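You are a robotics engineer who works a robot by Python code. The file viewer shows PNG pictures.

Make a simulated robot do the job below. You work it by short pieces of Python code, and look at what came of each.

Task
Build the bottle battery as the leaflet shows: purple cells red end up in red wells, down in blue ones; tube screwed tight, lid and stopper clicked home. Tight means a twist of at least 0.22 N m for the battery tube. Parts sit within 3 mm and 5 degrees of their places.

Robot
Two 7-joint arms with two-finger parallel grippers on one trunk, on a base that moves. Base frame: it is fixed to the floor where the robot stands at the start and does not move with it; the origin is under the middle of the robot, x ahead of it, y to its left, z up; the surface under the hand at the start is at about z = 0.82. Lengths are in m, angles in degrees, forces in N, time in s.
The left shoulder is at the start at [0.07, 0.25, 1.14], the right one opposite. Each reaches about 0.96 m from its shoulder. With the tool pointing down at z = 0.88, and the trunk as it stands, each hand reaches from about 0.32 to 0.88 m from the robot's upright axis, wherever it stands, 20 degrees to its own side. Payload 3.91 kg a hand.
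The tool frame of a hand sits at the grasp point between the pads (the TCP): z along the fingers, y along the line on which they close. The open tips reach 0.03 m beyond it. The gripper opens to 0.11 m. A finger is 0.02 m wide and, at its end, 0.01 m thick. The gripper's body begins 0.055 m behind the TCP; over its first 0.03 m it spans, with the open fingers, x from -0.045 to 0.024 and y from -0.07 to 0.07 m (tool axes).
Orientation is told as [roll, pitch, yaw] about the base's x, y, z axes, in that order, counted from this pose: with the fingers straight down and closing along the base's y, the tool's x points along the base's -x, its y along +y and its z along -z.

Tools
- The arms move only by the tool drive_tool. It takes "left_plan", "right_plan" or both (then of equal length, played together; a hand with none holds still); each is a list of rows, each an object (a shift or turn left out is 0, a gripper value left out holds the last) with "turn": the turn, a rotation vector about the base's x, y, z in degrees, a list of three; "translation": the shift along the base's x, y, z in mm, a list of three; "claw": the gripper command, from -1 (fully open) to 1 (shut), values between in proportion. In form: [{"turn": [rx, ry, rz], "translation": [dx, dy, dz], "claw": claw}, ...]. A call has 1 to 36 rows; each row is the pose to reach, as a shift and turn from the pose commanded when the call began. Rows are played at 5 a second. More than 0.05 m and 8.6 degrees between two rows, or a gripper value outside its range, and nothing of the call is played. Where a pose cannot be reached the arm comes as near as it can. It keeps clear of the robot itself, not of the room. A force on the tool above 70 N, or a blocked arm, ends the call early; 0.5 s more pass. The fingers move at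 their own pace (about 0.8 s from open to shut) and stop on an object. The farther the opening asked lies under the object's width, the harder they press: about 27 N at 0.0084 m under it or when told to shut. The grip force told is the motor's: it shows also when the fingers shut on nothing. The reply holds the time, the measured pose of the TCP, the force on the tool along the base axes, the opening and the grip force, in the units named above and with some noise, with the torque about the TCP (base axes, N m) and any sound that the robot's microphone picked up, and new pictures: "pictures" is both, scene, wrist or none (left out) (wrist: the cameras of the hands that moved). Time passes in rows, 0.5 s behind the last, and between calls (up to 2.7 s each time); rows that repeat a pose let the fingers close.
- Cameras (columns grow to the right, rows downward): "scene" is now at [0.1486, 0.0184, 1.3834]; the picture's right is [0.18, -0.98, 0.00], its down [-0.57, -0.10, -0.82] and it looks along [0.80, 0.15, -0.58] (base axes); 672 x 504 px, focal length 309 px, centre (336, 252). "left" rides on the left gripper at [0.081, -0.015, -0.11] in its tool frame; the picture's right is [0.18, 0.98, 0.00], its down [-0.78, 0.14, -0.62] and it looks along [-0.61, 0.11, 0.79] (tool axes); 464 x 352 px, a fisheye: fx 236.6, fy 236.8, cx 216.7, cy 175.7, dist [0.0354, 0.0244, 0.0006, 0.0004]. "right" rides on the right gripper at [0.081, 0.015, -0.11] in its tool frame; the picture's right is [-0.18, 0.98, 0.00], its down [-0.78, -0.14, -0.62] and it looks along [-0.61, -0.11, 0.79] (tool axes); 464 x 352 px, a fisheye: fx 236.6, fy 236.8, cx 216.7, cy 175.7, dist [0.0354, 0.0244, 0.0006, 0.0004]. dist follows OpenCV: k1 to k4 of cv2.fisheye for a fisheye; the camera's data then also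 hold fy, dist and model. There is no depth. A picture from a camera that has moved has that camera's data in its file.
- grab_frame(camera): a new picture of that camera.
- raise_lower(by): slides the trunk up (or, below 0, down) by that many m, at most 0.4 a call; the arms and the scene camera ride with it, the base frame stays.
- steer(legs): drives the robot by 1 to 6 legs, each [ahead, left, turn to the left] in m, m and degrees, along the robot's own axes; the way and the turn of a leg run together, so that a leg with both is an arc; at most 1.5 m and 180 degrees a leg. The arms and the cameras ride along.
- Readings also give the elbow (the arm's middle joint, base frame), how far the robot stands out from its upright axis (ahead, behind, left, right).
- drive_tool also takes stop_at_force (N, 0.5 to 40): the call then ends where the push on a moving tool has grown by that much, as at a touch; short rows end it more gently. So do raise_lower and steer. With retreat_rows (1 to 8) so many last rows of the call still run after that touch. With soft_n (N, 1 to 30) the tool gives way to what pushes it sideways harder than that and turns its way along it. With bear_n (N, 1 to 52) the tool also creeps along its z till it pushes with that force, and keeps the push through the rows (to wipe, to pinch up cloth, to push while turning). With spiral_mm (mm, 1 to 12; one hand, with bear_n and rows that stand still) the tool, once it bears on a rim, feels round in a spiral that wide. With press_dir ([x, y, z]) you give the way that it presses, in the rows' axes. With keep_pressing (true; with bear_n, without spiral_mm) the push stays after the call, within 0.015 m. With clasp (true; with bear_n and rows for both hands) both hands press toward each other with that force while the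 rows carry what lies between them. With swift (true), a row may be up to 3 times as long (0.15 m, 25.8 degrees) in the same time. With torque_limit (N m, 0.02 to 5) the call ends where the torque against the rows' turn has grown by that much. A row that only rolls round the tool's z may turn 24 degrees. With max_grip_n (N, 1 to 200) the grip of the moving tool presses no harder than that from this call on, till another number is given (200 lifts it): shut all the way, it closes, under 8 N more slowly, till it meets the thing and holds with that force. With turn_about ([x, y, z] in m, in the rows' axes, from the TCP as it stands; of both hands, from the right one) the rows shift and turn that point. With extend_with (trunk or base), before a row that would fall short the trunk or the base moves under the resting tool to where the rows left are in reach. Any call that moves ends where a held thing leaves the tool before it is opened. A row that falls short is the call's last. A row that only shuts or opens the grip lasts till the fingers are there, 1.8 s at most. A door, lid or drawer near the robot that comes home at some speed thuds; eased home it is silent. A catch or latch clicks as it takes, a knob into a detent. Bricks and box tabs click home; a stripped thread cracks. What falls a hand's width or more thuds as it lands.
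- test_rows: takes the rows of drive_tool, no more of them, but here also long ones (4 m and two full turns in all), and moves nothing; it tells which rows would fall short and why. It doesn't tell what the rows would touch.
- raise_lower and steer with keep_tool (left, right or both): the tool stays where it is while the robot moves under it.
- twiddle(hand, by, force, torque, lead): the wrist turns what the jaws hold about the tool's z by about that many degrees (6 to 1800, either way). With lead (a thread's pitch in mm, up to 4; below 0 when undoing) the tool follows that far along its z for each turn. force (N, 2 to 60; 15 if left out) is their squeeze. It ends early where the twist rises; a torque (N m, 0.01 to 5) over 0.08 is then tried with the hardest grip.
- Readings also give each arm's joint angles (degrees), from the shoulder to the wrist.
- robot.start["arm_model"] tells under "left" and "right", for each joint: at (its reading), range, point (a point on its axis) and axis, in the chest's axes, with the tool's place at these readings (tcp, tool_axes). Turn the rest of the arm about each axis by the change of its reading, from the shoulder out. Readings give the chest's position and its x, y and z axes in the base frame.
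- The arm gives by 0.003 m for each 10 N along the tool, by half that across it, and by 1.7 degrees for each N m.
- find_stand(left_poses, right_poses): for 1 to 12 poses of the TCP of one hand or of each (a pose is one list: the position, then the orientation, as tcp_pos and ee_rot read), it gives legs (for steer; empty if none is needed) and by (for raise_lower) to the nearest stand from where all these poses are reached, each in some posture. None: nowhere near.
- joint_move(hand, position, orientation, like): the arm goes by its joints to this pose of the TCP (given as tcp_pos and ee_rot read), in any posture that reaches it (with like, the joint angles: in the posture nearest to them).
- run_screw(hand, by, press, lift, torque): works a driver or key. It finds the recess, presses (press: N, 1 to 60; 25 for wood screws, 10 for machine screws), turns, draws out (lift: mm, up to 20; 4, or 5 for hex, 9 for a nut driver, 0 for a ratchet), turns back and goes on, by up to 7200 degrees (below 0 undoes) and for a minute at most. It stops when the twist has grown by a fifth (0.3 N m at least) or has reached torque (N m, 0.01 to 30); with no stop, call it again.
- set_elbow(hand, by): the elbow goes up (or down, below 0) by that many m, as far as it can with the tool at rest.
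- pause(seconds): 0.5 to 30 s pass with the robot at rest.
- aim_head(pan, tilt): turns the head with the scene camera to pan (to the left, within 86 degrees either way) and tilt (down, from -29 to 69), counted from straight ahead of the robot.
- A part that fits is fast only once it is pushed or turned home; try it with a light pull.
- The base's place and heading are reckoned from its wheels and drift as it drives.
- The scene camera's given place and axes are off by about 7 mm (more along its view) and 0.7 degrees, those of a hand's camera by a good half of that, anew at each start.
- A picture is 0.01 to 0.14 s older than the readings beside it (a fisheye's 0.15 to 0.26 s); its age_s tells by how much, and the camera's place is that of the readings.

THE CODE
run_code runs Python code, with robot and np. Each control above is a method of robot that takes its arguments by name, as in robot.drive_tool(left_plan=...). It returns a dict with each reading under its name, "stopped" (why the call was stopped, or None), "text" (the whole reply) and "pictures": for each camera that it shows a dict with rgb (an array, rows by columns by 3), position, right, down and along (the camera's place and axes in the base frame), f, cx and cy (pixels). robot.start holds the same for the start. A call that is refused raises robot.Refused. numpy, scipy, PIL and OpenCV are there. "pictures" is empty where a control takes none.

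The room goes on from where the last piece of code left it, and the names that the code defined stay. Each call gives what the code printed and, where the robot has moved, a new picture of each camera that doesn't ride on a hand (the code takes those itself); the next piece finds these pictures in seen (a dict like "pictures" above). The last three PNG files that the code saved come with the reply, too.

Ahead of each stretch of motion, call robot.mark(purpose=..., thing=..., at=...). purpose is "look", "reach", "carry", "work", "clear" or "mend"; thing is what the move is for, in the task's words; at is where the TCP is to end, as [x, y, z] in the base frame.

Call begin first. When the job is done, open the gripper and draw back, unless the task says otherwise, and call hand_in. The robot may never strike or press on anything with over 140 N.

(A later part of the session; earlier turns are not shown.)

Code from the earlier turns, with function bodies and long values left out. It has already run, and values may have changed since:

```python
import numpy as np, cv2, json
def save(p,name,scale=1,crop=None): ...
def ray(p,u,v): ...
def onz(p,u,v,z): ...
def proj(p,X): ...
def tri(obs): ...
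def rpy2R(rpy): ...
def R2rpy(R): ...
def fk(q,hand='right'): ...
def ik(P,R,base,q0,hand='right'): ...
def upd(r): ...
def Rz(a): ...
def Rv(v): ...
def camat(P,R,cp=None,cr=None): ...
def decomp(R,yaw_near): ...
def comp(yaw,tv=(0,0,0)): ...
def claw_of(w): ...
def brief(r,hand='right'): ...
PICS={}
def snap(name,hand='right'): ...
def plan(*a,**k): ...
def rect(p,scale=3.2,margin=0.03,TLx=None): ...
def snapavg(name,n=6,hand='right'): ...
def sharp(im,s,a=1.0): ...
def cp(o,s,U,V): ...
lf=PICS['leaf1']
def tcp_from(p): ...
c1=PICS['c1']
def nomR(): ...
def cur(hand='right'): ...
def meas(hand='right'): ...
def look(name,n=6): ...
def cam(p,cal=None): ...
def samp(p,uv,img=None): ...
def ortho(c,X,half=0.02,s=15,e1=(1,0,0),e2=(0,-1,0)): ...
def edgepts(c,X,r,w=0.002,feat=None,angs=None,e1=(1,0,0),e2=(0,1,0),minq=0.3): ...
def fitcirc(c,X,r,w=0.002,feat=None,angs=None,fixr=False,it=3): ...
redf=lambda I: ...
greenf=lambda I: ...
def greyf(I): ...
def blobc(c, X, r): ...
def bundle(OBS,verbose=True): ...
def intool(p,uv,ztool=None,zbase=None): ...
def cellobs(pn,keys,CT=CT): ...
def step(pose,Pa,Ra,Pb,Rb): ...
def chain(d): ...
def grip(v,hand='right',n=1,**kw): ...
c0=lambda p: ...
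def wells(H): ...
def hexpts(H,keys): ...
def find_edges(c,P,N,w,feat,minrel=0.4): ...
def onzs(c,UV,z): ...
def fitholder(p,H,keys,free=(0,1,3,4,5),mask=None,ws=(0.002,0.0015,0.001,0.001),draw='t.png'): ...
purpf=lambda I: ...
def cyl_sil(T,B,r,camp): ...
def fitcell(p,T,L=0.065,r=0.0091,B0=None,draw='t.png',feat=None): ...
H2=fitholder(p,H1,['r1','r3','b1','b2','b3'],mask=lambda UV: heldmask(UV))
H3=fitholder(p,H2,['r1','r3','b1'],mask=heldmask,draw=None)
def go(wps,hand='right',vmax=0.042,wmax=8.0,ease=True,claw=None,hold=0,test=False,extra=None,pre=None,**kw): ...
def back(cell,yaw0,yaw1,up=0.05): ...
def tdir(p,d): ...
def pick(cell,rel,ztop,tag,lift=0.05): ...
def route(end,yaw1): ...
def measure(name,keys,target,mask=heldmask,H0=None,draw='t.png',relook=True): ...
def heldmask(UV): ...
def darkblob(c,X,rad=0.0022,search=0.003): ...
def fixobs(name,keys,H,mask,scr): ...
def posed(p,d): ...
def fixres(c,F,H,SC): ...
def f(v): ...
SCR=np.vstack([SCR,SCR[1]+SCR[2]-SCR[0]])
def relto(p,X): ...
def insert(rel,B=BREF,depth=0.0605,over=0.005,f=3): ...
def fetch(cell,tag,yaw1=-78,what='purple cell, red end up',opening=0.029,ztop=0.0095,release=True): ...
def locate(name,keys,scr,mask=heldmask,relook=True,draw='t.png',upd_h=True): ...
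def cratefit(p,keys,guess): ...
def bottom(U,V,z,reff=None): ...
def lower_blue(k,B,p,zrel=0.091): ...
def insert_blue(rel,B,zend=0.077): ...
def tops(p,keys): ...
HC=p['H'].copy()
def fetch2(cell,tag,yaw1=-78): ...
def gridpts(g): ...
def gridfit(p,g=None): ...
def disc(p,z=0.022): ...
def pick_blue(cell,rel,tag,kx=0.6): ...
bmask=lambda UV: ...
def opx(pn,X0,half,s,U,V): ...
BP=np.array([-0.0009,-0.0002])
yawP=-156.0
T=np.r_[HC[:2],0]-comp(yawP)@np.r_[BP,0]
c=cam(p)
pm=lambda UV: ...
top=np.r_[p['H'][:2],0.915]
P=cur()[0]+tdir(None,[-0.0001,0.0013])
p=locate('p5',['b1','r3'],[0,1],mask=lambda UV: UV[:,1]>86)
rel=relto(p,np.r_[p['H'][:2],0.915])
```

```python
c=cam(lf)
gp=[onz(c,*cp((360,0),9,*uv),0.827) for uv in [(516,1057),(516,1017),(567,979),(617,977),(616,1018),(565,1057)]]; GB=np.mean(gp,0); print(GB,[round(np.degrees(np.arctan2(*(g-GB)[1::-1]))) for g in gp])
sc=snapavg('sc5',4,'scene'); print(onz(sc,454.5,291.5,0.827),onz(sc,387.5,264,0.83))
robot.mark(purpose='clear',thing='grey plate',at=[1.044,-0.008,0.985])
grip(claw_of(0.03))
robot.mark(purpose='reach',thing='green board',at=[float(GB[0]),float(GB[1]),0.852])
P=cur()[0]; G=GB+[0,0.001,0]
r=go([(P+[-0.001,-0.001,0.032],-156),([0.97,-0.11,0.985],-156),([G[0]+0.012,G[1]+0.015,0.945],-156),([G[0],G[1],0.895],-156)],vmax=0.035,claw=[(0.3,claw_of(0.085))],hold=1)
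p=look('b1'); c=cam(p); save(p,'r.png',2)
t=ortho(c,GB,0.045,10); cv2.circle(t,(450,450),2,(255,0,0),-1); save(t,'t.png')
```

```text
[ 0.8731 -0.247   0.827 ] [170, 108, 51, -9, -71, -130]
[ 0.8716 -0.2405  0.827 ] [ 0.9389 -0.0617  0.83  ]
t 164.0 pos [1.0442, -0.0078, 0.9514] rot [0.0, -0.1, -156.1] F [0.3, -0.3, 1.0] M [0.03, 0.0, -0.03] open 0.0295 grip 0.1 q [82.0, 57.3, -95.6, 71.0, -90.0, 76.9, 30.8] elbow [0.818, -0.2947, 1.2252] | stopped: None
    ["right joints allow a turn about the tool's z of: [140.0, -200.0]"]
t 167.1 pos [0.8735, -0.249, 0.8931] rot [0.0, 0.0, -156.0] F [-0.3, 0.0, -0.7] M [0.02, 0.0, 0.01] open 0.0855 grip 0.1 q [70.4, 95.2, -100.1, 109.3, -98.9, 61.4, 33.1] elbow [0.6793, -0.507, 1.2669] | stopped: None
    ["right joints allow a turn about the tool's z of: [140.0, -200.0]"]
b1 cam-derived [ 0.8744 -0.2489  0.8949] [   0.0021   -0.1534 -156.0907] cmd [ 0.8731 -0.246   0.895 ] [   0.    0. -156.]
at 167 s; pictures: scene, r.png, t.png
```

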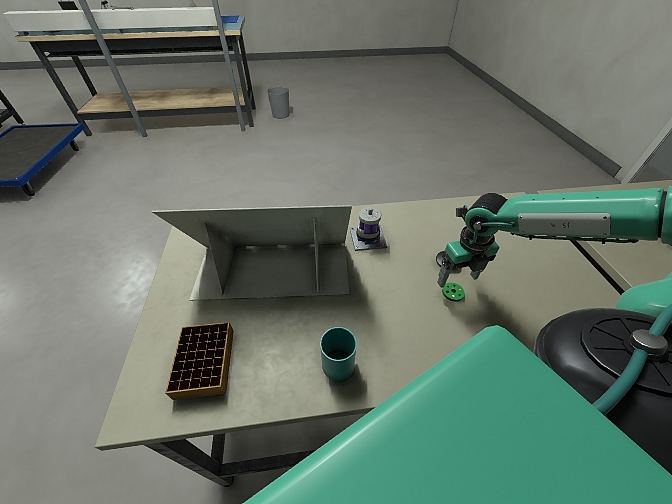

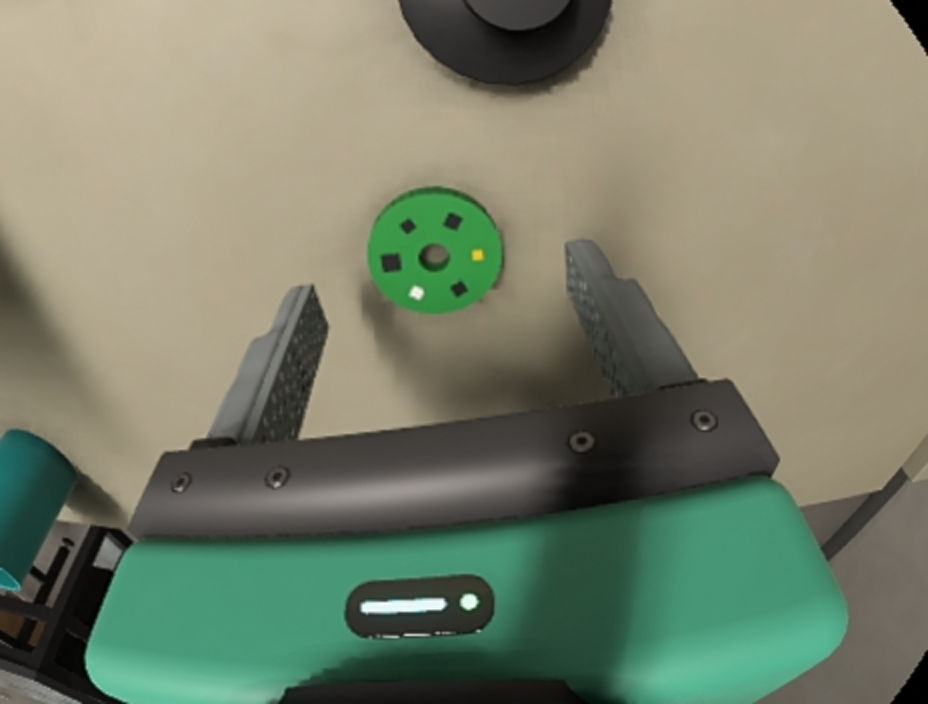

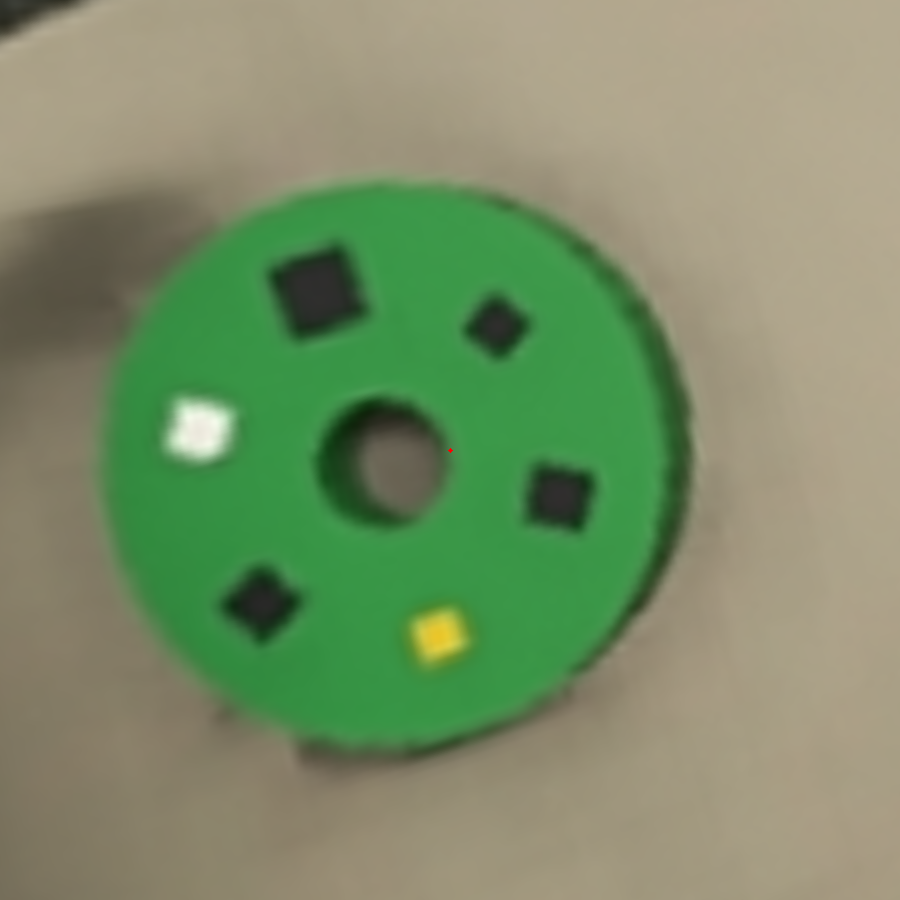

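```python
gf=lambda I: I[...,1]-0.5*I[...,0]-0.5*I[...,2]
p=PICS['b1']; c=cam(p)
X,r_,sd=fitcirc(c,[0.8663,-0.2483,0.828],0.0283,0.002,gf,angs=np.arange(100,280,6)); print(X,r_,sd)
Xh,rh,sd=fitcirc(c,[0.8663,-0.2483,0.828],0.0067,0.0012,lambda I:-I[...,1]); print(Xh,rh,sd,relto(p,Xh))
T=cur()[0]+(Xh-p['P'])*[1,1,0]+[0.0005,-0.0012,0]
r=go([(np.r_[T[:2],0.875],-156),(np.r_[T[:2],0.853],-156)],vmax=0.012,claw=[(0,claw_of(0.072))])
p=look('b2'); save(p,'r.png',6,(130,75,320,225))
cc=c0(p); Xh,rh,sd=fitcirc(cc,[0,0,0.025],0.0067,0.002,lambda I:-I[...,1]); print(Xh,rh,sd)
```

```text
[ 0.8669 -0.2483  0.828 ] 0.02797222586402791 0.11519624482224329
[ 0.8668 -0.2483  0.828 ] 0.006497758152817242 0.1310899951034682 [-0.0065 -0.0037  0.0669]
t 168.7 pos [0.8664, -0.2454, 0.8526] rot [-0.1, -0.1, -156.0] F [-0.4, -0.4, 0.4] M [0.01, -0.03, 0.01] open 0.0726 grip 0.0 q [66.7, 92.2, -102.7, 107.6, -101.4, 55.5, 35.7] elbow [0.6961, -0.4993, 1.2565] | stopped: None
    ["right joints allow a turn about the tool's z of: [130.0, -200.0]"]
b2 cam-derived [ 0.867 -0.246  0.852] [  -0.0626   -0.092  -156.077 ] cmd [ 0.866  -0.2466  0.853 ] [   0.    0. -156.]
[0.0009 0.0027 0.025 ] 0.0063923785971668045 0.11814254350049609
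at 169 s; pictures: scene, r.png
```

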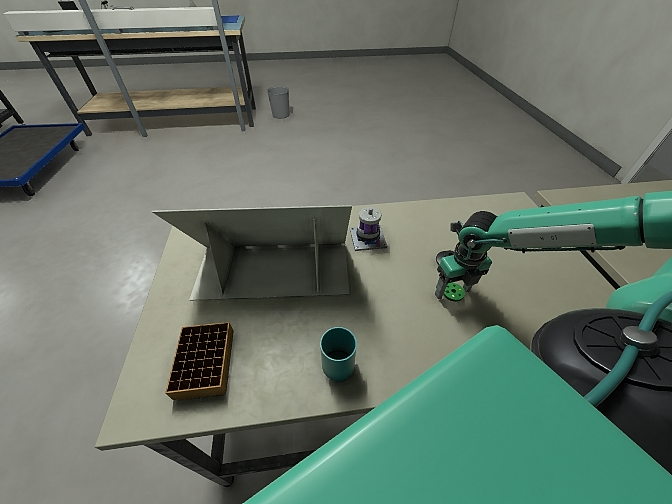

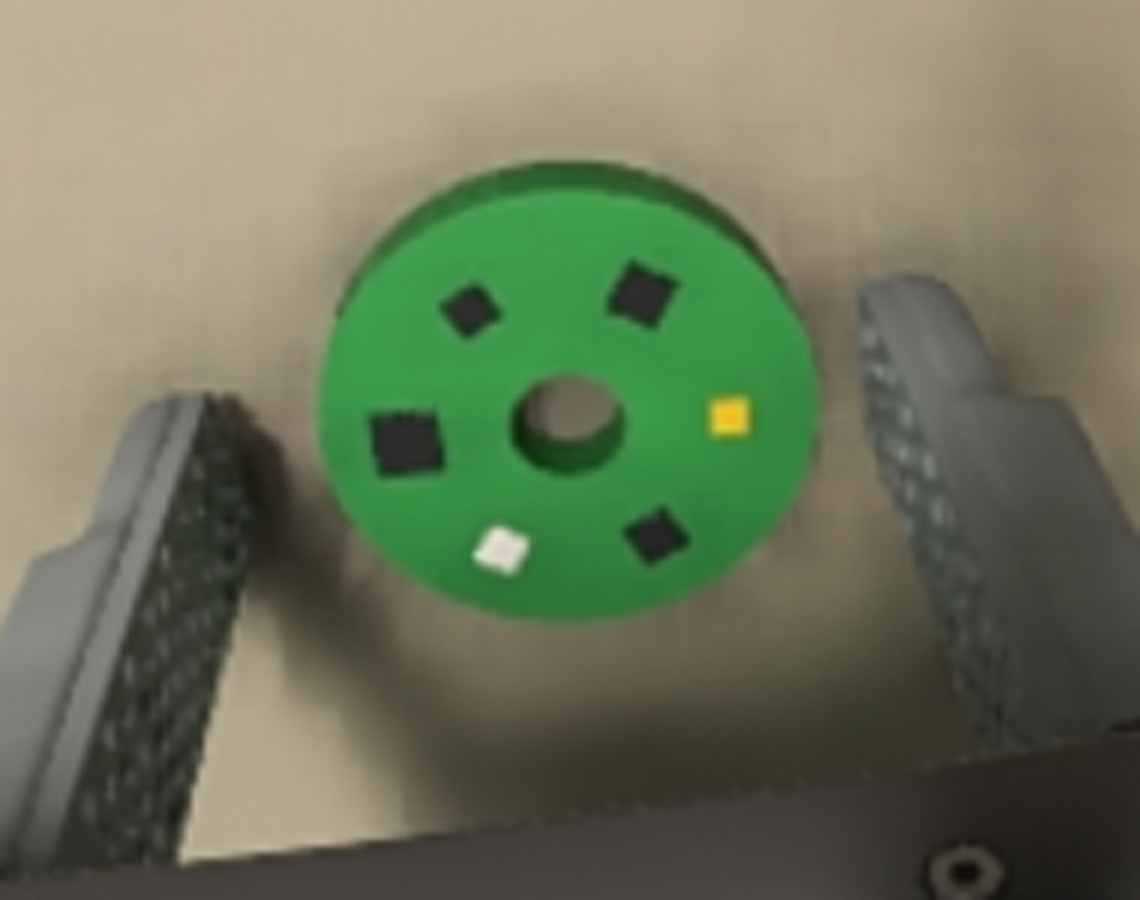

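```python
def boardfit(p,z=0.025,X0=(0,0)):
    cc=c0(p); Xh,rh,sd=fitcirc(cc,[X0[0],X0[1],z],0.0065,0.002,lambda I:-I[...,1])
    pts={}
    for nm,a,f_ in (('white',214,lambda I:I[...,2]),('yellow',94,lambda I:I[...,0])):
        X=Xh+0.0185*np.array([np.cos(np.radians(a)),np.sin(np.radians(a)),0])
        for _ in range(3):
            g=np.linspace(-0.006,0.006,49); A,B_=np.meshgrid(g,g); I=f_(samp(cc,proj(cc,(X+np.stack([A,B_,0*A],-1)).reshape(-1,3)).reshape(49,49,2)))
            w=np.clip(I-(I.max()+np.median(I))/2,0,None); X=X+[(w*A).sum()/w.sum(),(w*B_).sum()/w.sum(),0]
        pts[nm]=X; print(nm,np.linalg.norm(X-Xh).round(5),np.degrees(np.arctan2(*(X-Xh)[1::-1])).round(1))
    return Xh,rh,pts
cc=c0(p); X,r_,sd=fitcirc(cc,[0.0009,0.0027,0.025],0.028,0.002,gf,angs=np.arange(75,295,6)); print(X,r_,sd,'z by size',0.135*0.02797/r_-0.11)
P=cur()[0]+tdir(None,[0.0003,0.0024])
r=go([(P,-156)],extra=[{'claw':1.0}])
p=look('b3'); print(boardfit(p)[:2]); save(p,'r.png',6,(130,75,320,225))
```

```text
[0.0011 0.0027 0.025 ] 0.027757402326915766 0.10565619371115614 z by size 0.026033983134601216
t 169.9 pos [0.8672, -0.2479, 0.8524] rot [0.0, 0.3, -156.0] F [-0.4, -0.3, 1.0] M [0.0, 0.05, -0.04] open 0.0543 grip 26.9 q [66.6, 92.4, -102.7, 107.4, -101.4, 55.1, 35.4] elbow [0.6931, -0.5014, 1.2561] | stopped: None
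    ["right joints allow a turn about the tool's z of: [130.0, -200.0]"]
b3 cam-derived [ 0.8678 -0.2483  0.8524] [  -0.0715    0.2137 -155.9593] cmd [ 0.8672 -0.2486  0.853 ] [   0.    0. -156.]
white 0.01841 -145.6
yellow 0.01808 96.4
(array([-0.0002, -0.0003,  0.025 ]), np.float64(0.006422415609730429))
at 170 s; pictures: scene, r.png
```

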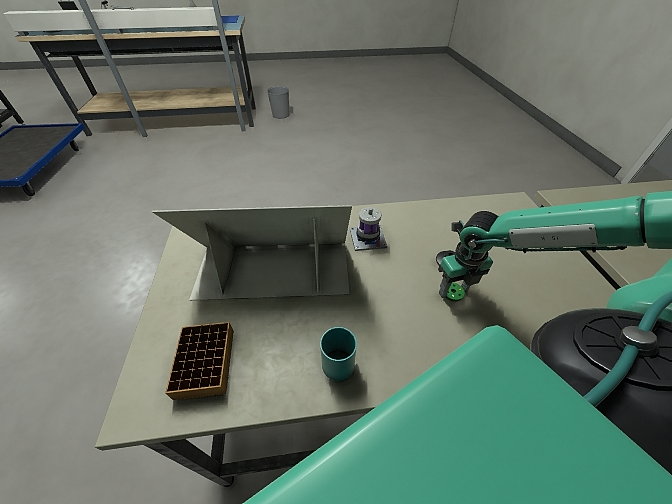

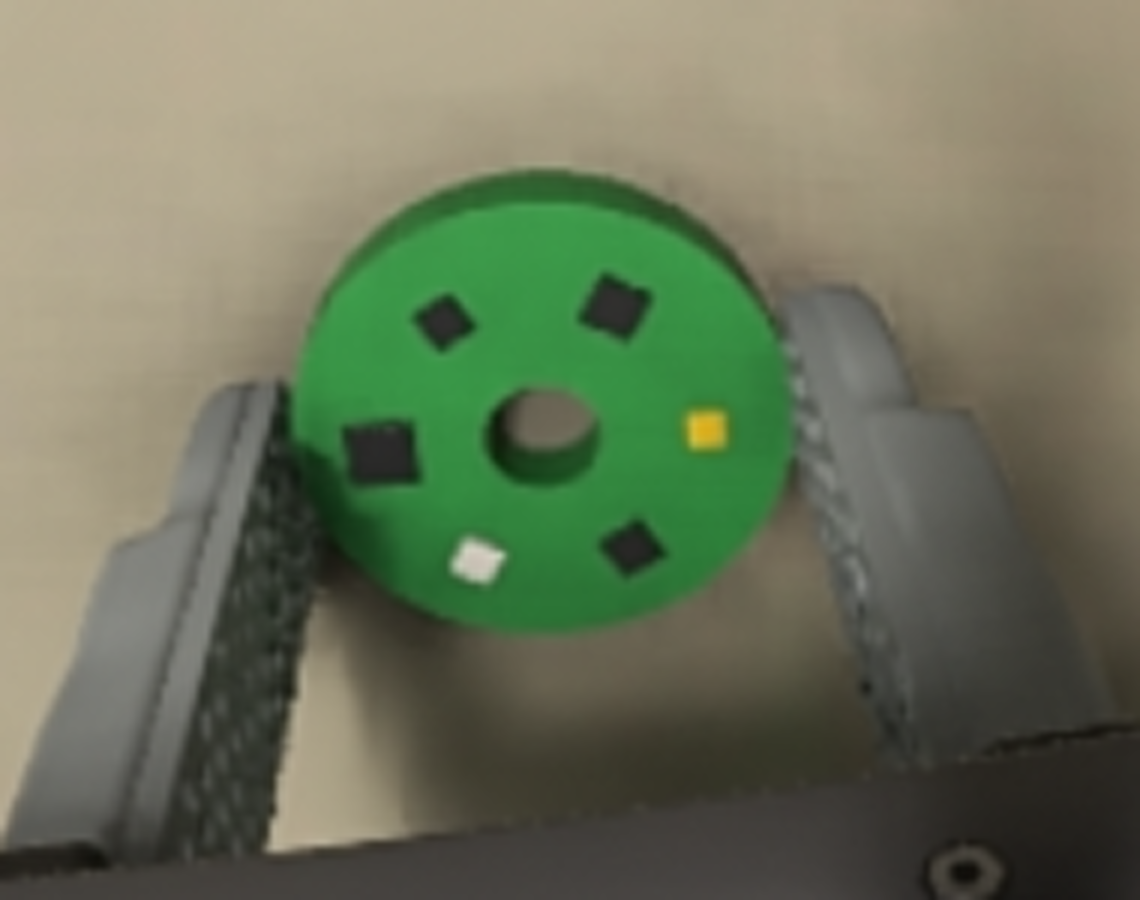

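```python
BB=np.array([-0.0004,-0.0003]); yawB=-158.7
T=np.r_[HC[:2],0]-comp(yawB)@np.r_[BB,0]
robot.mark(purpose='carry',thing='green board',at=[float(T[0]),float(T[1]),0.952])
P=cur()[0]
r=go([(P+[0.001,0.002,0.03],-156),([0.90,-0.195,0.96],-157),([1.005,-0.055,1.0],-158),([T[0]-0.001,T[1]-0.001,0.992],yawB),([T[0]+0.0005,T[1]-0.0005,0.975],yawB)],vmax=0.03,hold=1)
p=locate('b4',['b1','r3'],[0,1],mask=lambda UV: UV[:,1]>80); print(boardfit(p)[:2]); rel=relto(p,np.r_[p['H'][:2],0.935]); print(rel)
```

```text
t 173.3 pos [1.0448, -0.0061, 0.9753] rot [-0.1, 0.1, -158.8] F [0.7, 0.2, 0.1] M [0.01, 0.0, 0.01] open 0.0543 grip 27.0 q [84.0, 58.1, -94.7, 72.5, -90.2, 79.3, 34.2] elbow [0.8169, -0.2974, 1.234] | stopped: None
    ["right joints allow a turn about the tool's z of: [130.0, -200.0]"]
b4 cam-derived [ 1.0437 -0.0061  0.9748] [  -0.1352    0.0871 -158.8571] cmd [ 1.0438 -0.0083  0.975 ] [   0.     0.  -158.7]
located [ 1.0433 -0.0065  0.9748] [  -0.1657    0.0717 -158.8089] d [-0.45 -0.4   0.01  0.4   0.44  0.84 -0.33  0.05  0.02] n 15 mad 0.21 screws px [ 0.    0.07 -0.02 -0.02]
white 0.01837 -145.6
yellow 0.0181 96.7
(array([-0.0002, -0.0003,  0.025 ]), np.float64(0.006405700481738758))
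[-0.0012  0.0009  0.0398]
at 173 s; pictures: scene, t.png
```

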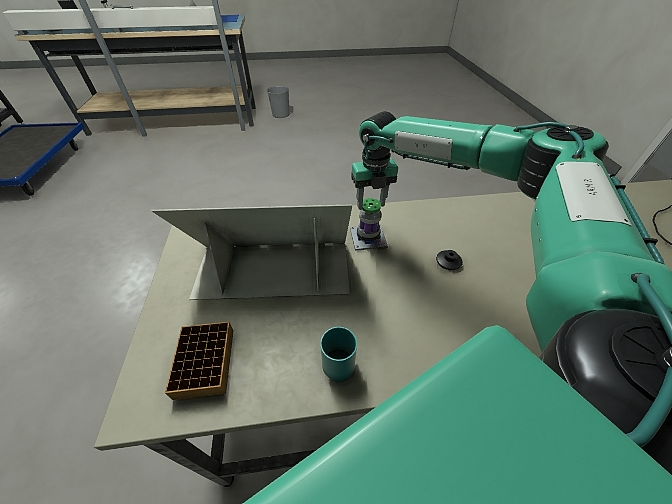

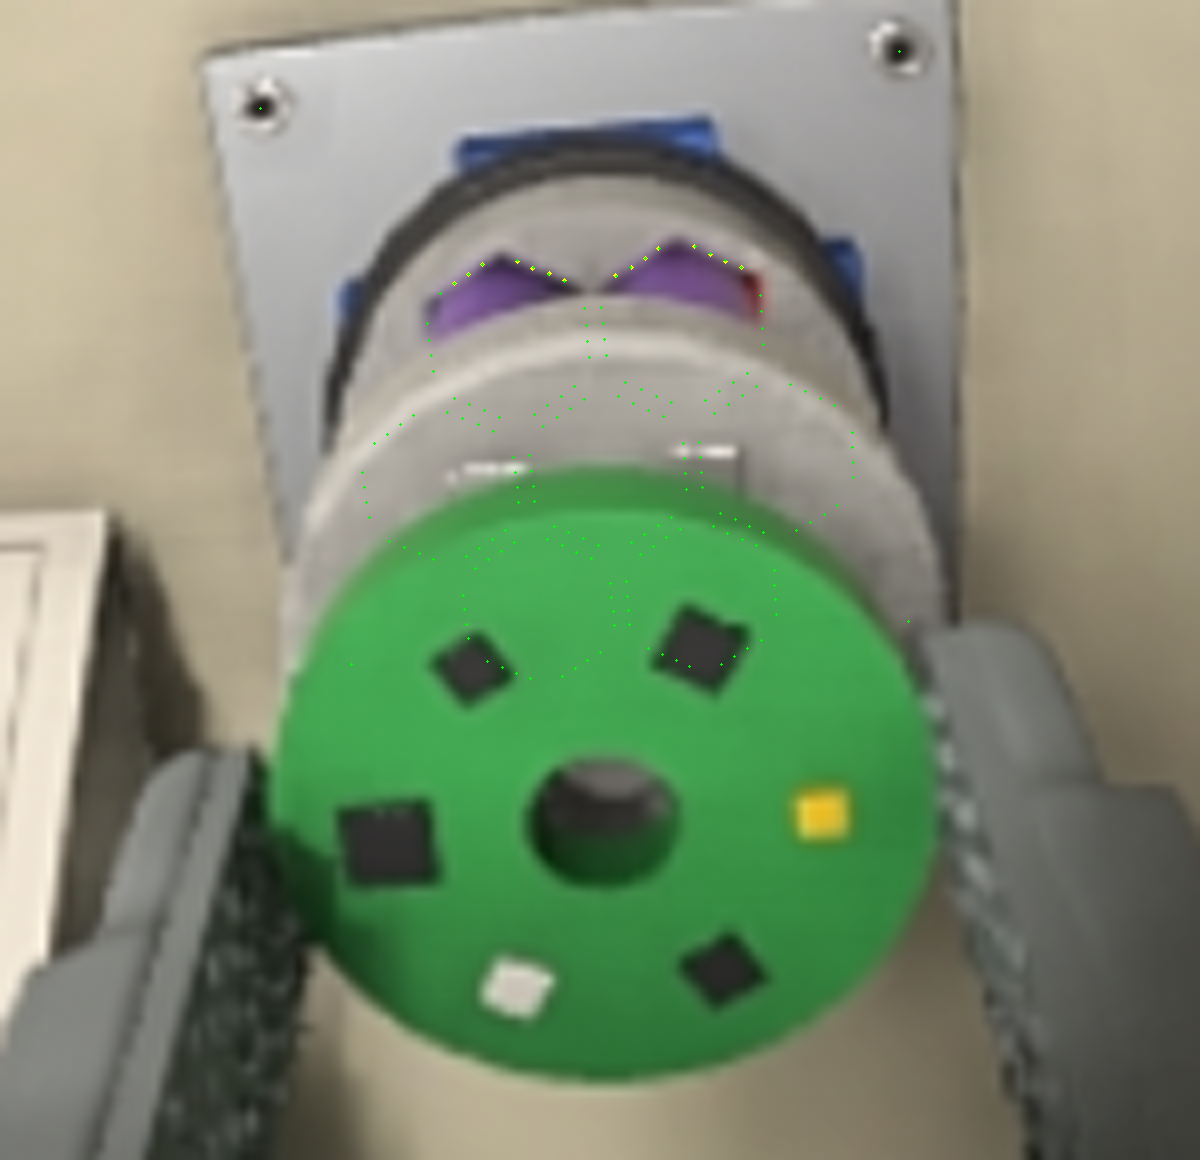

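```python
cc=c0(p); E=onz(cc,*cp((145,45),8,615,801),0.0398); d=cc['position'][:2]-E[:2]; d/=np.linalg.norm(d); print(E,E[:2]+d*0.0058)
X,r_,sd=fitcirc(cc,[-0.0012,0.0009,0.0398],0.006,0.0015,greenf,angs=np.arange(150,225,5),fixr=True); print(X,r_,sd)
X,r_,sd=fitcirc(cc,[-0.0012,0.0009,0.0575],0.0327,0.002,greenf,angs=np.r_[np.arange(-75,-35,4),np.arange(55,90,4)]); print(X,r_,sd)
```

```text
[-0.0068 -0.0002  0.0398] [-0.001   0.0006]
[-0.0003  0.0003  0.0398] 0.005999973244239018 0.2905819381710468
[0.0016 0.0013 0.0575] 0.03213868985231176 0.36668396567687267
at 173 s; pictures: none, as the robot has not moved
```

```python
P=cur()[0]+tdir(None,[-0.0005,0.0009])
r=go([(P+[0,0,-0.002],yawB),(P+[0,0,-0.029],yawB)],vmax=0.003,ease=False,stop_at_force=2.5)
p=locate('b5',['b1','r3'],[0,1],mask=lambda UV: UV[:,1]>86); print(boardfit(p)[:2]); rel=relto(p,np.r_[p['H'][:2],0.935]); print(rel)
```

```text
t 175.7 pos [1.0449, -0.0089, 0.9516] rot [-0.2, 0.1, -158.7] F [-0.3, -0.9, 0.2] M [0.0, -0.01, -0.02] open 0.0543 grip 26.9 q [81.8, 57.7, -94.8, 71.6, -90.5, 77.1, 33.8] elbow [0.8168, -0.2946, 1.2242] | stopped: stopped in row 10 (right hand): the force on the tool changed by as much as was asked; the commanded pose now lies on the row's line, as far along as the tool got
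    ["right joints allow a turn about the tool's z of: [130.0, -200.0]", "stopped in row 10 (right hand): the force on the tool changed by as much as was asked; the commanded pose now lies on the row's line, as far along as the tool got"]
b5 cam-derived [ 1.0432 -0.0082  0.9523] [  -0.1366    0.0315 -158.7508] cmd [ 1.0436 -0.0094  0.9519] [   0.     0.  -158.7]
located [ 1.0434 -0.0079  0.952 ] [  -0.1639    0.0305 -158.7723] d [ 0.13  0.27 -0.25  0.44  0.19 -0.37 -0.17  0.3  -0.1 ] n 14 mad 0.31 screws px [-0.02 -0.05 -0.04  0.07]
white 0.01752 -144.7
yellow 0.01836 93.8
(array([-0.0011, -0.0007,  0.025 ]), np.float64(0.007243192442188863))
[-0.0005 -0.0007  0.017 ]
at 176 s; pictures: scene, t.png
```

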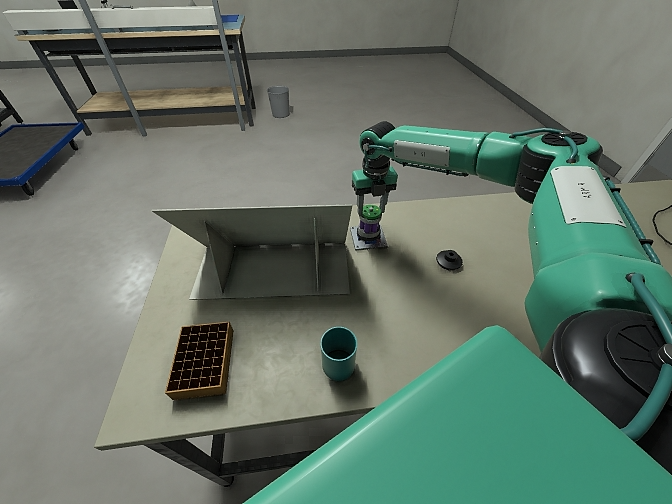

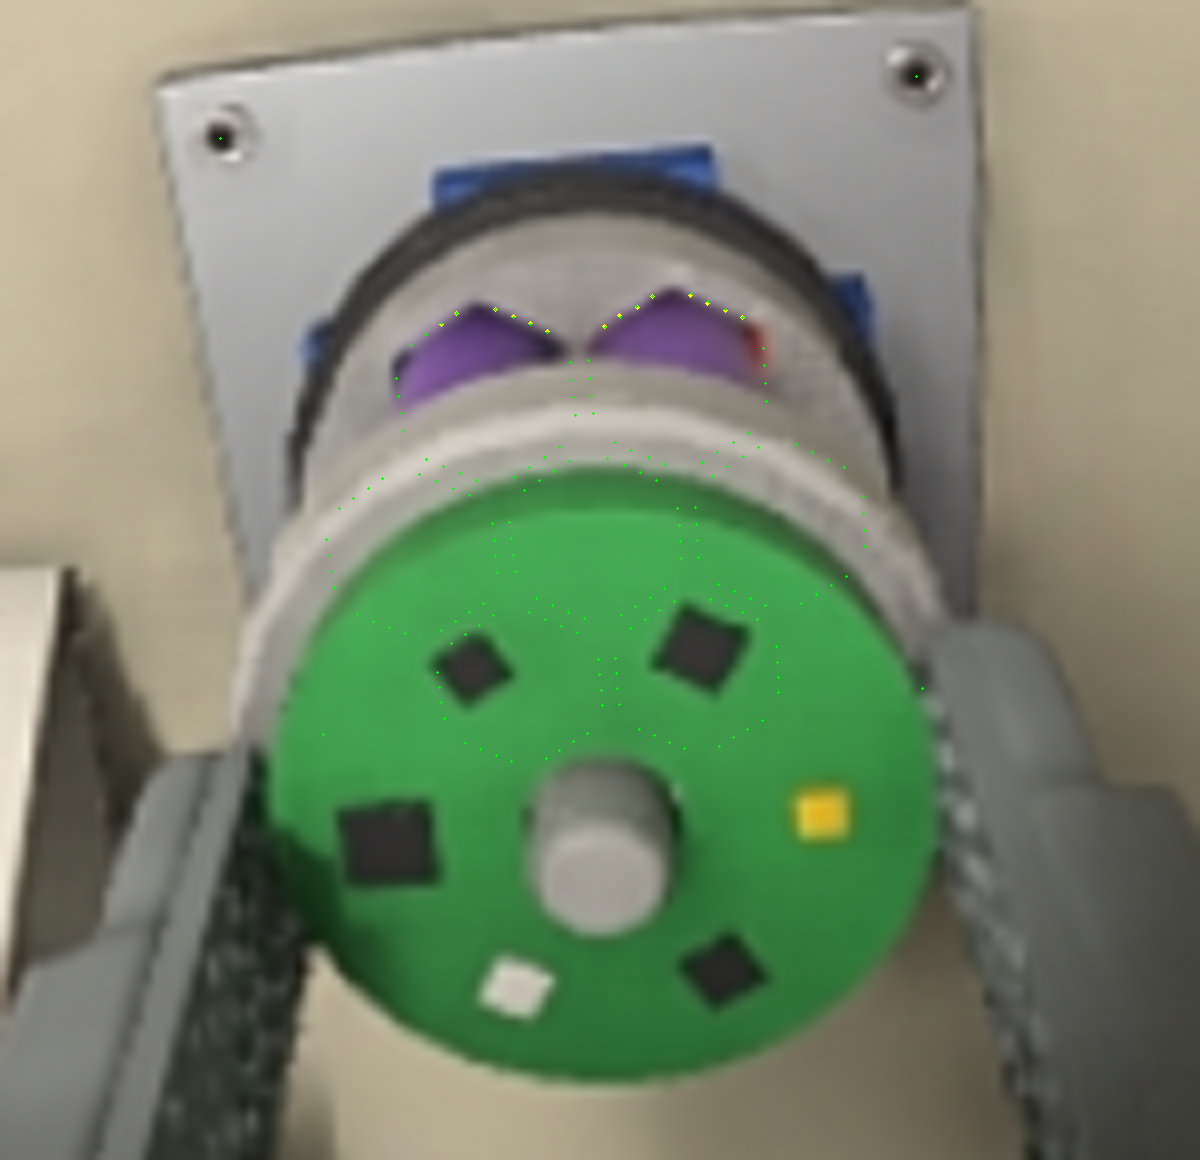

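```python
sc=snapavg('sc6',6,'scene'); save(sc,'s.png',10,(305,315,375,390))
save(PICS['p1'],'r.png',10,(0,215,90,315))
cs_=sc; print(onz(sc,339.5,344,0.92))
print(proj(cam(c1),[0.63,0.036,0.92]))
save(c1,'r2.png',10,(300,135,380,205))
```

```text
[0.6287 0.0314 0.92  ]
[[344.919  191.4173]]
at 176 s; pictures: s.png, r.png, r2.png
```

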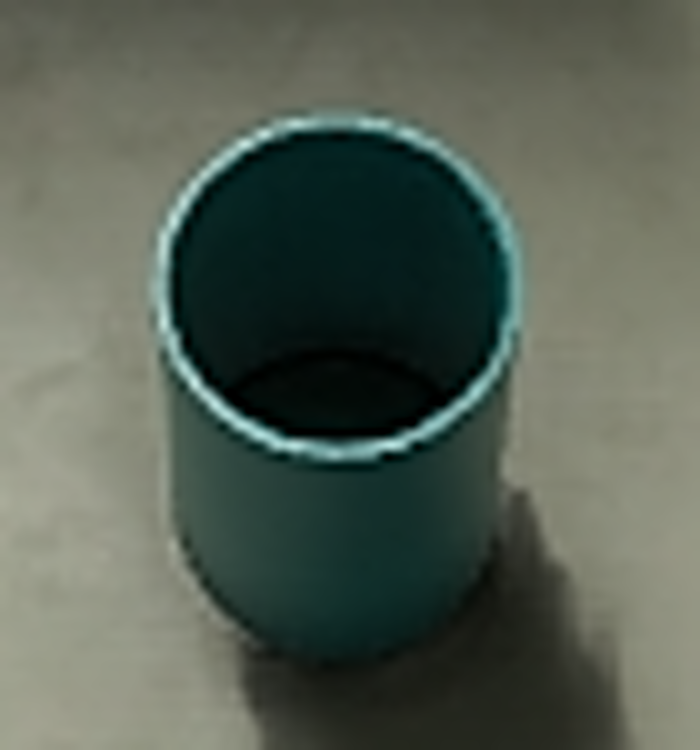

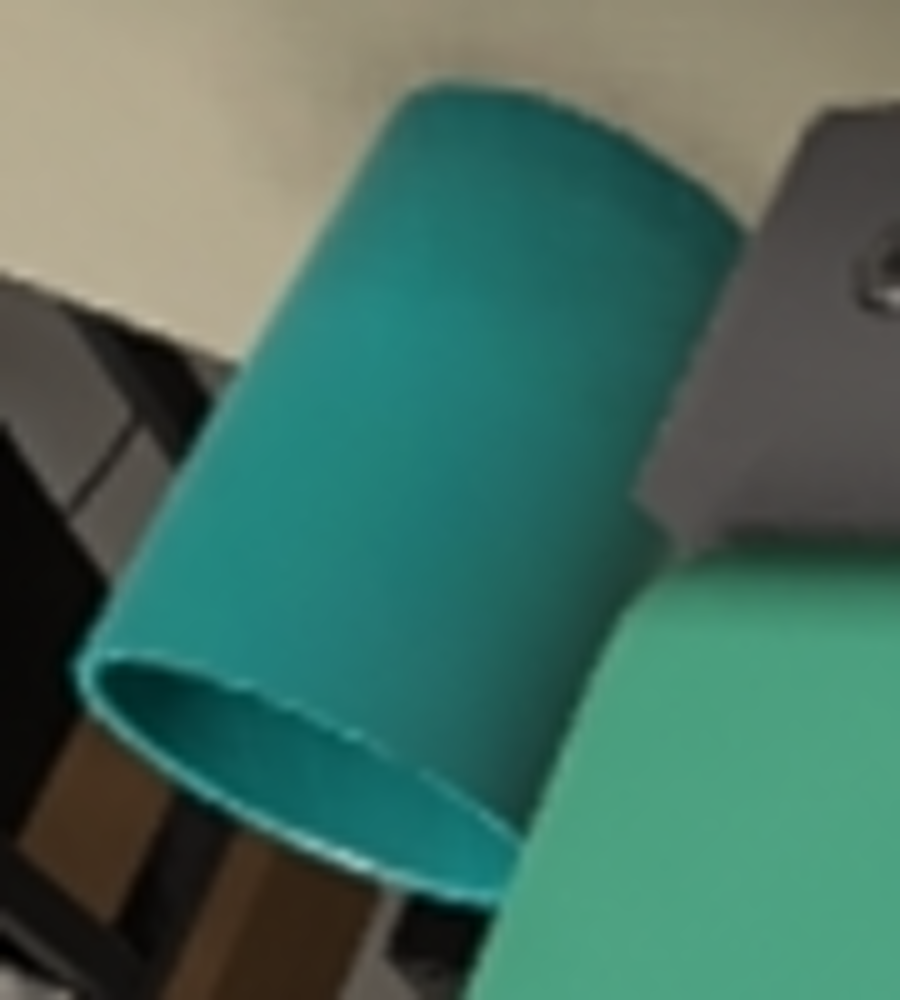

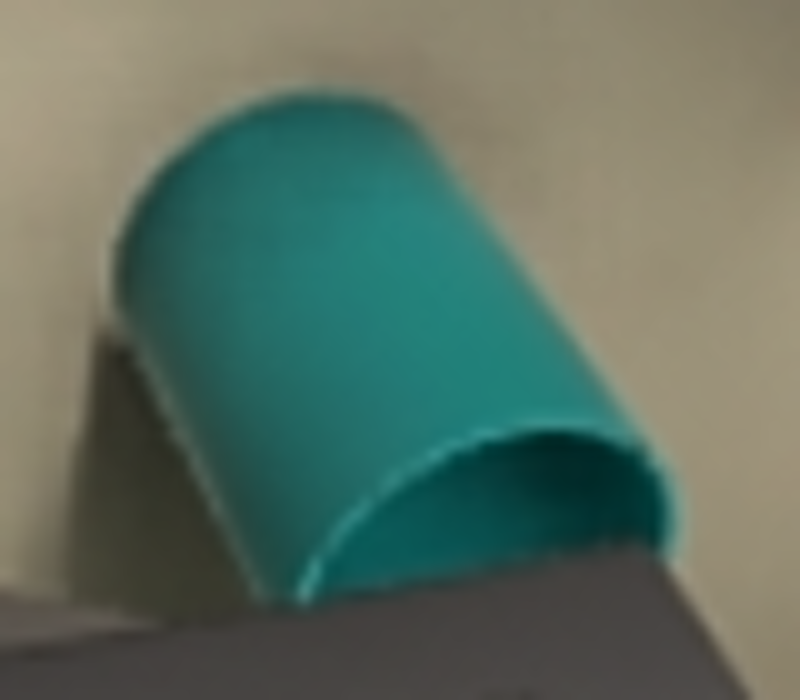

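```python
TU=np.array([0.628,0.03,0.92]); P=cur()[0]
wps=[(P+[-0.001,-0.001,0.035],-157),([0.975,-0.06,1.035],-140),([0.85,-0.08,1.05],-112),([0.68,0.005,1.03],-72),([TU[0],TU[1],0.98],-60)]
go(wps,test=True)
robot.mark(purpose='clear',thing='green board',at=[1.043,-0.009,0.987])
grip(claw_of(0.07))
robot.mark(purpose='reach',thing='tube',at=[0.628,0.03,0.922])
r=go(wps,claw=[(0.5,claw_of(0.095))],hold=1)
p=look('t1'); c=cam(p); save(p,'r.png',2)
t=ortho(c,TU,0.05,9); cv2.circle(t,(450,450),2,(255,0,0),-1); save(t,'t.png')
```

```text
16 every row is in reach
t 176.3 pos [1.0449, -0.0087, 0.9513] rot [-0.2, 0.0, -158.7] F [-0.4, 0.0, 0.0] M [0.02, -0.02, -0.03] open 0.0698 grip 0.1 q [81.8, 57.6, -94.8, 71.5, -90.5, 77.2, 33.8] elbow [0.8173, -0.2937, 1.227] | stopped: None
    ["right joints allow a turn about the tool's z of: [130.0, -200.0]"]
t 180.7 pos [0.6278, 0.0293, 0.9783] rot [-0.2, 0.0, -60.3] F [0.3, 0.0, -0.3] M [0.01, 0.04, 0.0] open 0.0948 grip 0.1 q [80.9, 55.9, -98.6, 138.5, -105.5, 83.2, 4.9] elbow [0.8171, -0.2851, 1.22] | stopped: None
    ["right joints allow a turn about the tool's z of: [170.0, -180.0]"]
t1 cam-derived [0.6277 0.0303 0.9786] [ -0.3102  -0.0496 -60.1185] cmd [0.628 0.03  0.98 ] [  0.   0. -60.]
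at 181 s; pictures: scene, r.png, t.png
```

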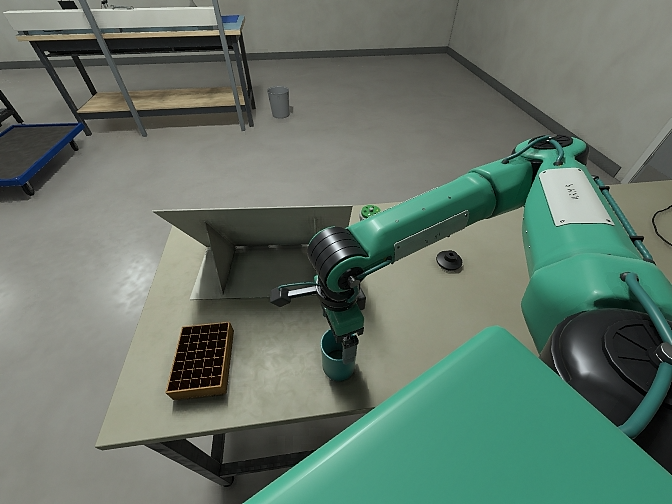

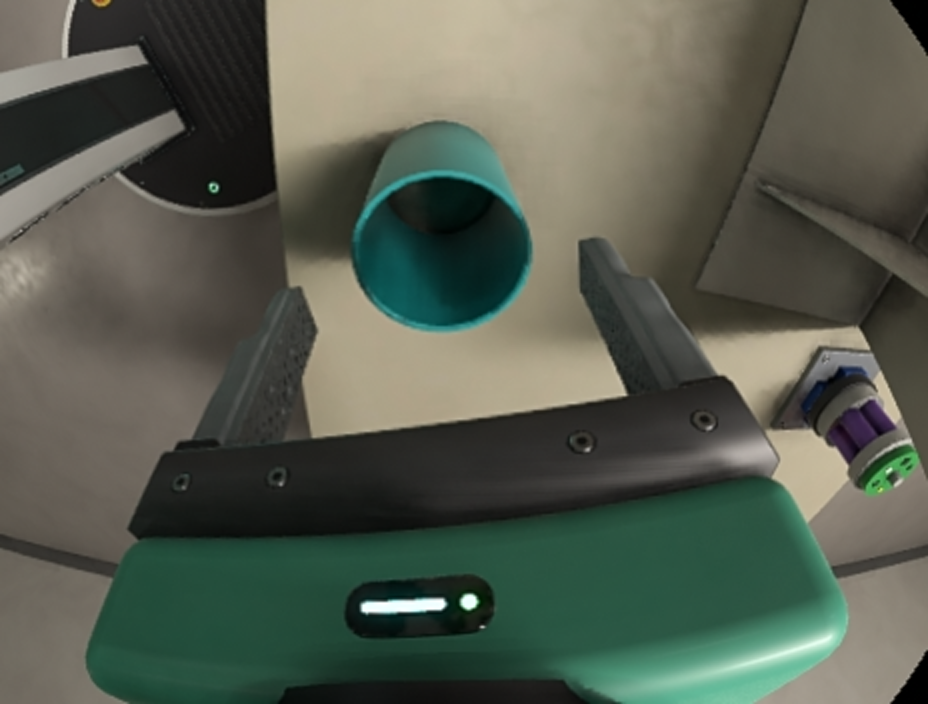

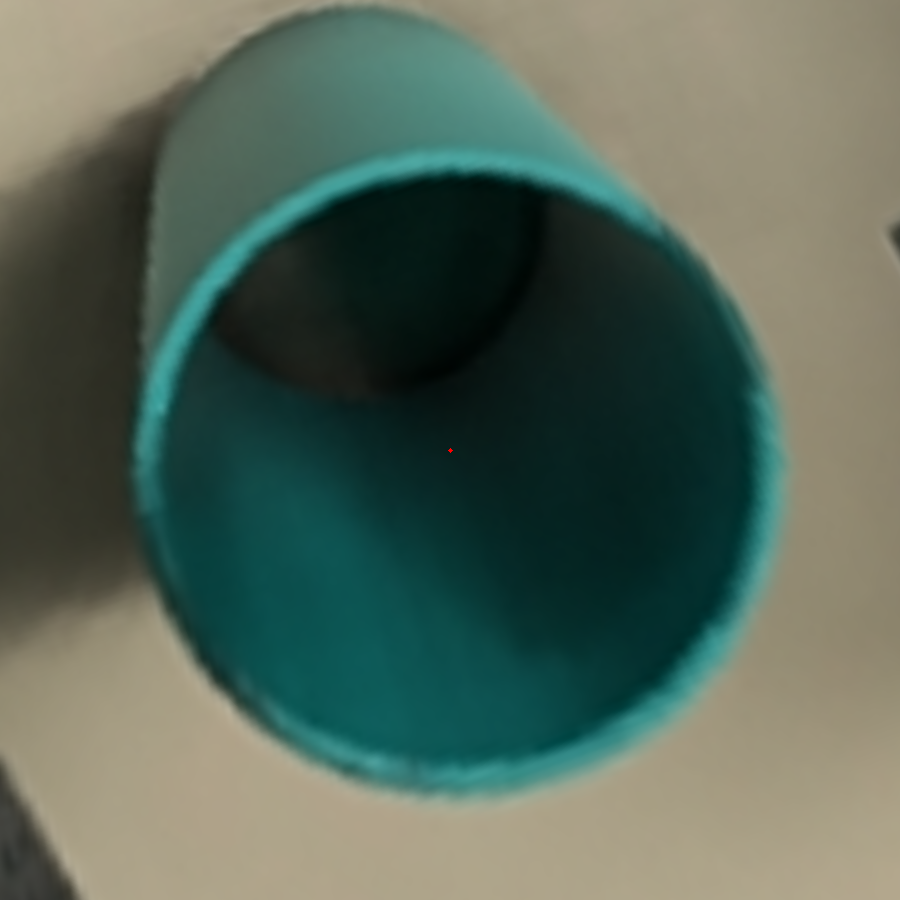

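```python
tealf=lambda I: 255*(I[...,1]+I[...,2]-2*I[...,0])/(I.sum(-1)+30)
p=PICS['t1']; c=cam(p)
for z in (0.915,0.918,0.92,0.923):
    X0=onz(c,*proj(c,[0.6291,0.0275,0.92])[0],z)
    X,r_,sd=fitcirc(c,X0,0.036*(1.0886-z)/(1.0886-0.92),0.002,lambda I:I[...,1]-I[...,0],angs=np.arange(-150,50,5)); Xi,ri,sdi=fitcirc(c,X0,0.0335,0.002,lambda I:-I[...,1],angs=np.arange(60,180,5))
    print(z,X,r_,round(sd,2),Xi,ri,round(sdi,2))
Xb,rb,sd=fitcirc(c,[0.629,0.028,0.8195],0.036,0.003,lambda I:-I[...,0],angs=np.arange(50,170,5)); print(Xb,rb,sd)
E=edgepts(c,[0.629,0.028,0.8195],0.036,0.004,lambda I:-I[...,0],angs=np.arange(40,180,10)); print(np.round(np.linalg.norm(E[:,:2]-[0.629,0.028],axis=1)*1000,1))
E=edgepts(c,[0.629,0.028,0.8195],0.0335,0.004,lambda I:I[...,1],angs=np.arange(230,340,10)); print(np.round(np.linalg.norm(E[:,:2]-[0.629,0.028],axis=1)*1000,1))
for n in ('f2','f3'):
    cc=cam(PICS[n]); H_=H2 if n=='f2' else H3
    for z in (0.848,0.851,0.854):
        E=edgepts(cc,np.r_[H_[:2],z],0.0335,0.003,greenf,angs=[20,36,50]); print(n,z,'inner edge of flange',np.round(np.linalg.norm(E[:,:2]-H_[:2],axis=1)*1000,1))
save(p,'r.png',12,(380,165,464,255))
```

```text
0.915 [0.6302 0.025  0.915 ] 0.03672858810549691 0.12 [0.6304 0.0248 0.915 ] 0.03482554245093926 0.14
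0.918 [0.6297 0.0264 0.918 ] 0.036093246457124126 0.11 [0.6298 0.0262 0.918 ] 0.03422271580089026 0.13
0.92 [0.6293 0.0273 0.92  ] 0.03566968368879596 0.11 [0.6295 0.0272 0.92  ] 0.03382083764277985 0.13
0.923 [0.6288 0.0288 0.923 ] 0.03503433771920069 0.11 [0.6289 0.0286 0.923 ] 0.033218038197622105 0.13
[0.6291 0.0273 0.8195] 0.03605931416341938 0.10983485151841572
[35.5 35.8 35.5 35.2 35.3 35.3 35.2 35.5 35.2 35.5 35.6]
[31.3 32.  30.4 34.7 31.1 32.1 30.5 30.3 30.7]
f2 0.848 inner edge of flange [33.  32.9 33. ]
f2 0.851 inner edge of flange [33.6 33.6 33.7]
f2 0.854 inner edge of flange [34.2 34.3 34.3]
f3 0.848 inner edge of flange [32.7 32.8 32.8]
f3 0.851 inner edge of flange [33.5 33.6 33.4]
f3 0.854 inner edge of flange [34.4 34.3 34.2]
at 181 s; pictures: r.png
```

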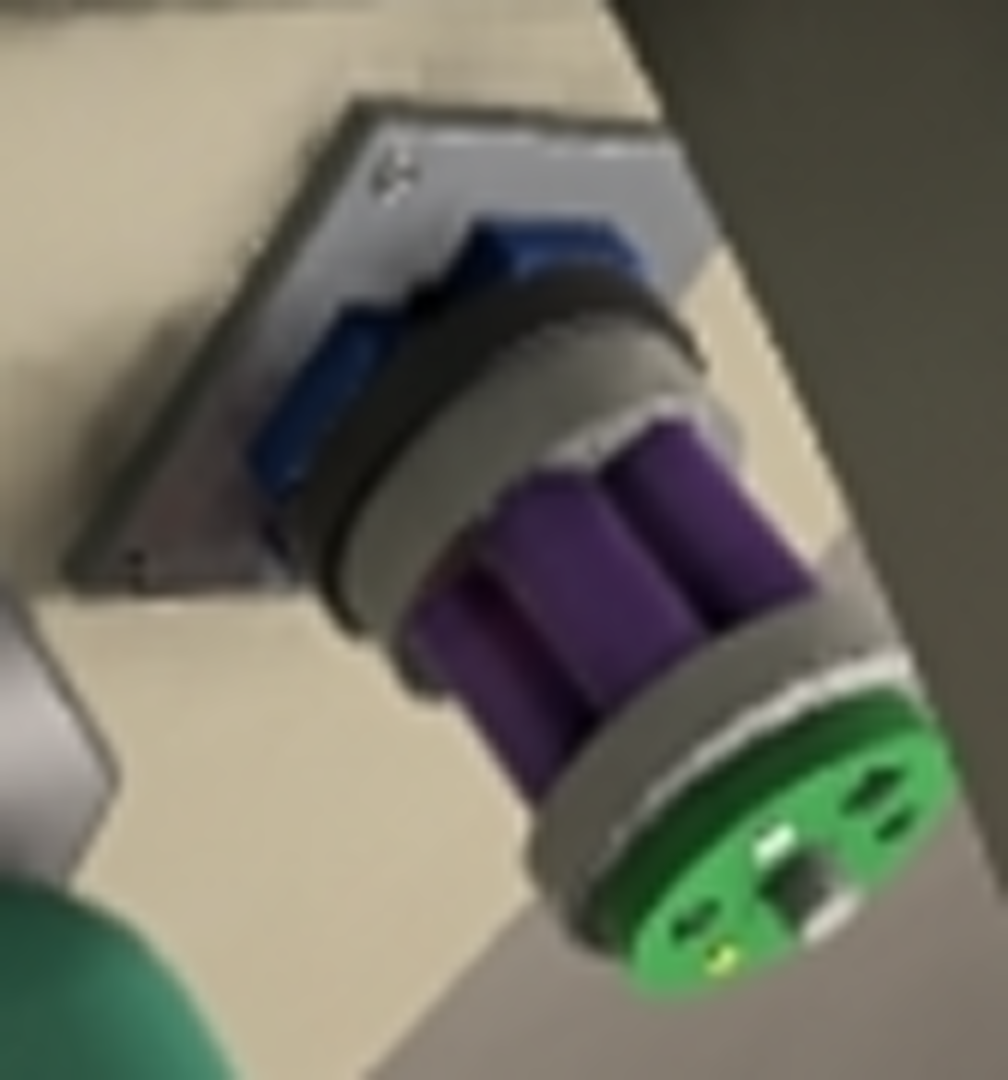

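```python
r=go([([0.6296,0.027,0.962],-60),([0.6296,0.027,0.923],-60)],vmax=0.02,claw=[(0,claw_of(0.09))])
p=look('t2'); cc=c0(p)
def tubefit(p,z=0.003,X0=(0,0)):
    cc=c0(p); X,r_,sd=fitcirc(cc,[X0[0],X0[1],z],0.034,0.003,lambda I:-I[...,1],angs=np.r_[np.arange(-70,85,5),np.arange(160,200,5)]); return X,r_,sd
X,r_,sd=tubefit(p); print(X,r_,sd); save(p,'r.png',5,(110,50,340,235))
```

```text
t 182.1 pos [0.6316, 0.027, 0.9202] rot [-0.4, -0.1, -60.2] F [-0.4, -0.4, -0.1] M [0.02, 0.02, 0.01] open 0.0896 grip 0.1 q [75.8, 55.4, -103.3, 135.0, -113.6, 78.5, 4.0] elbow [0.8151, -0.2847, 1.1957] | stopped: None
    ["right joints allow a turn about the tool's z of: [170.0, -180.0]"]
t2 cam-derived [0.6317 0.0258 0.9226] [ -0.3429  -0.1921 -60.226 ] cmd [0.6296 0.027  0.923 ] [  0.   0. -60.]
[ 0.001  -0.0022  0.003 ] 0.034612896746843924 0.2876853659536755
at 182 s; pictures: scene, r.png
```

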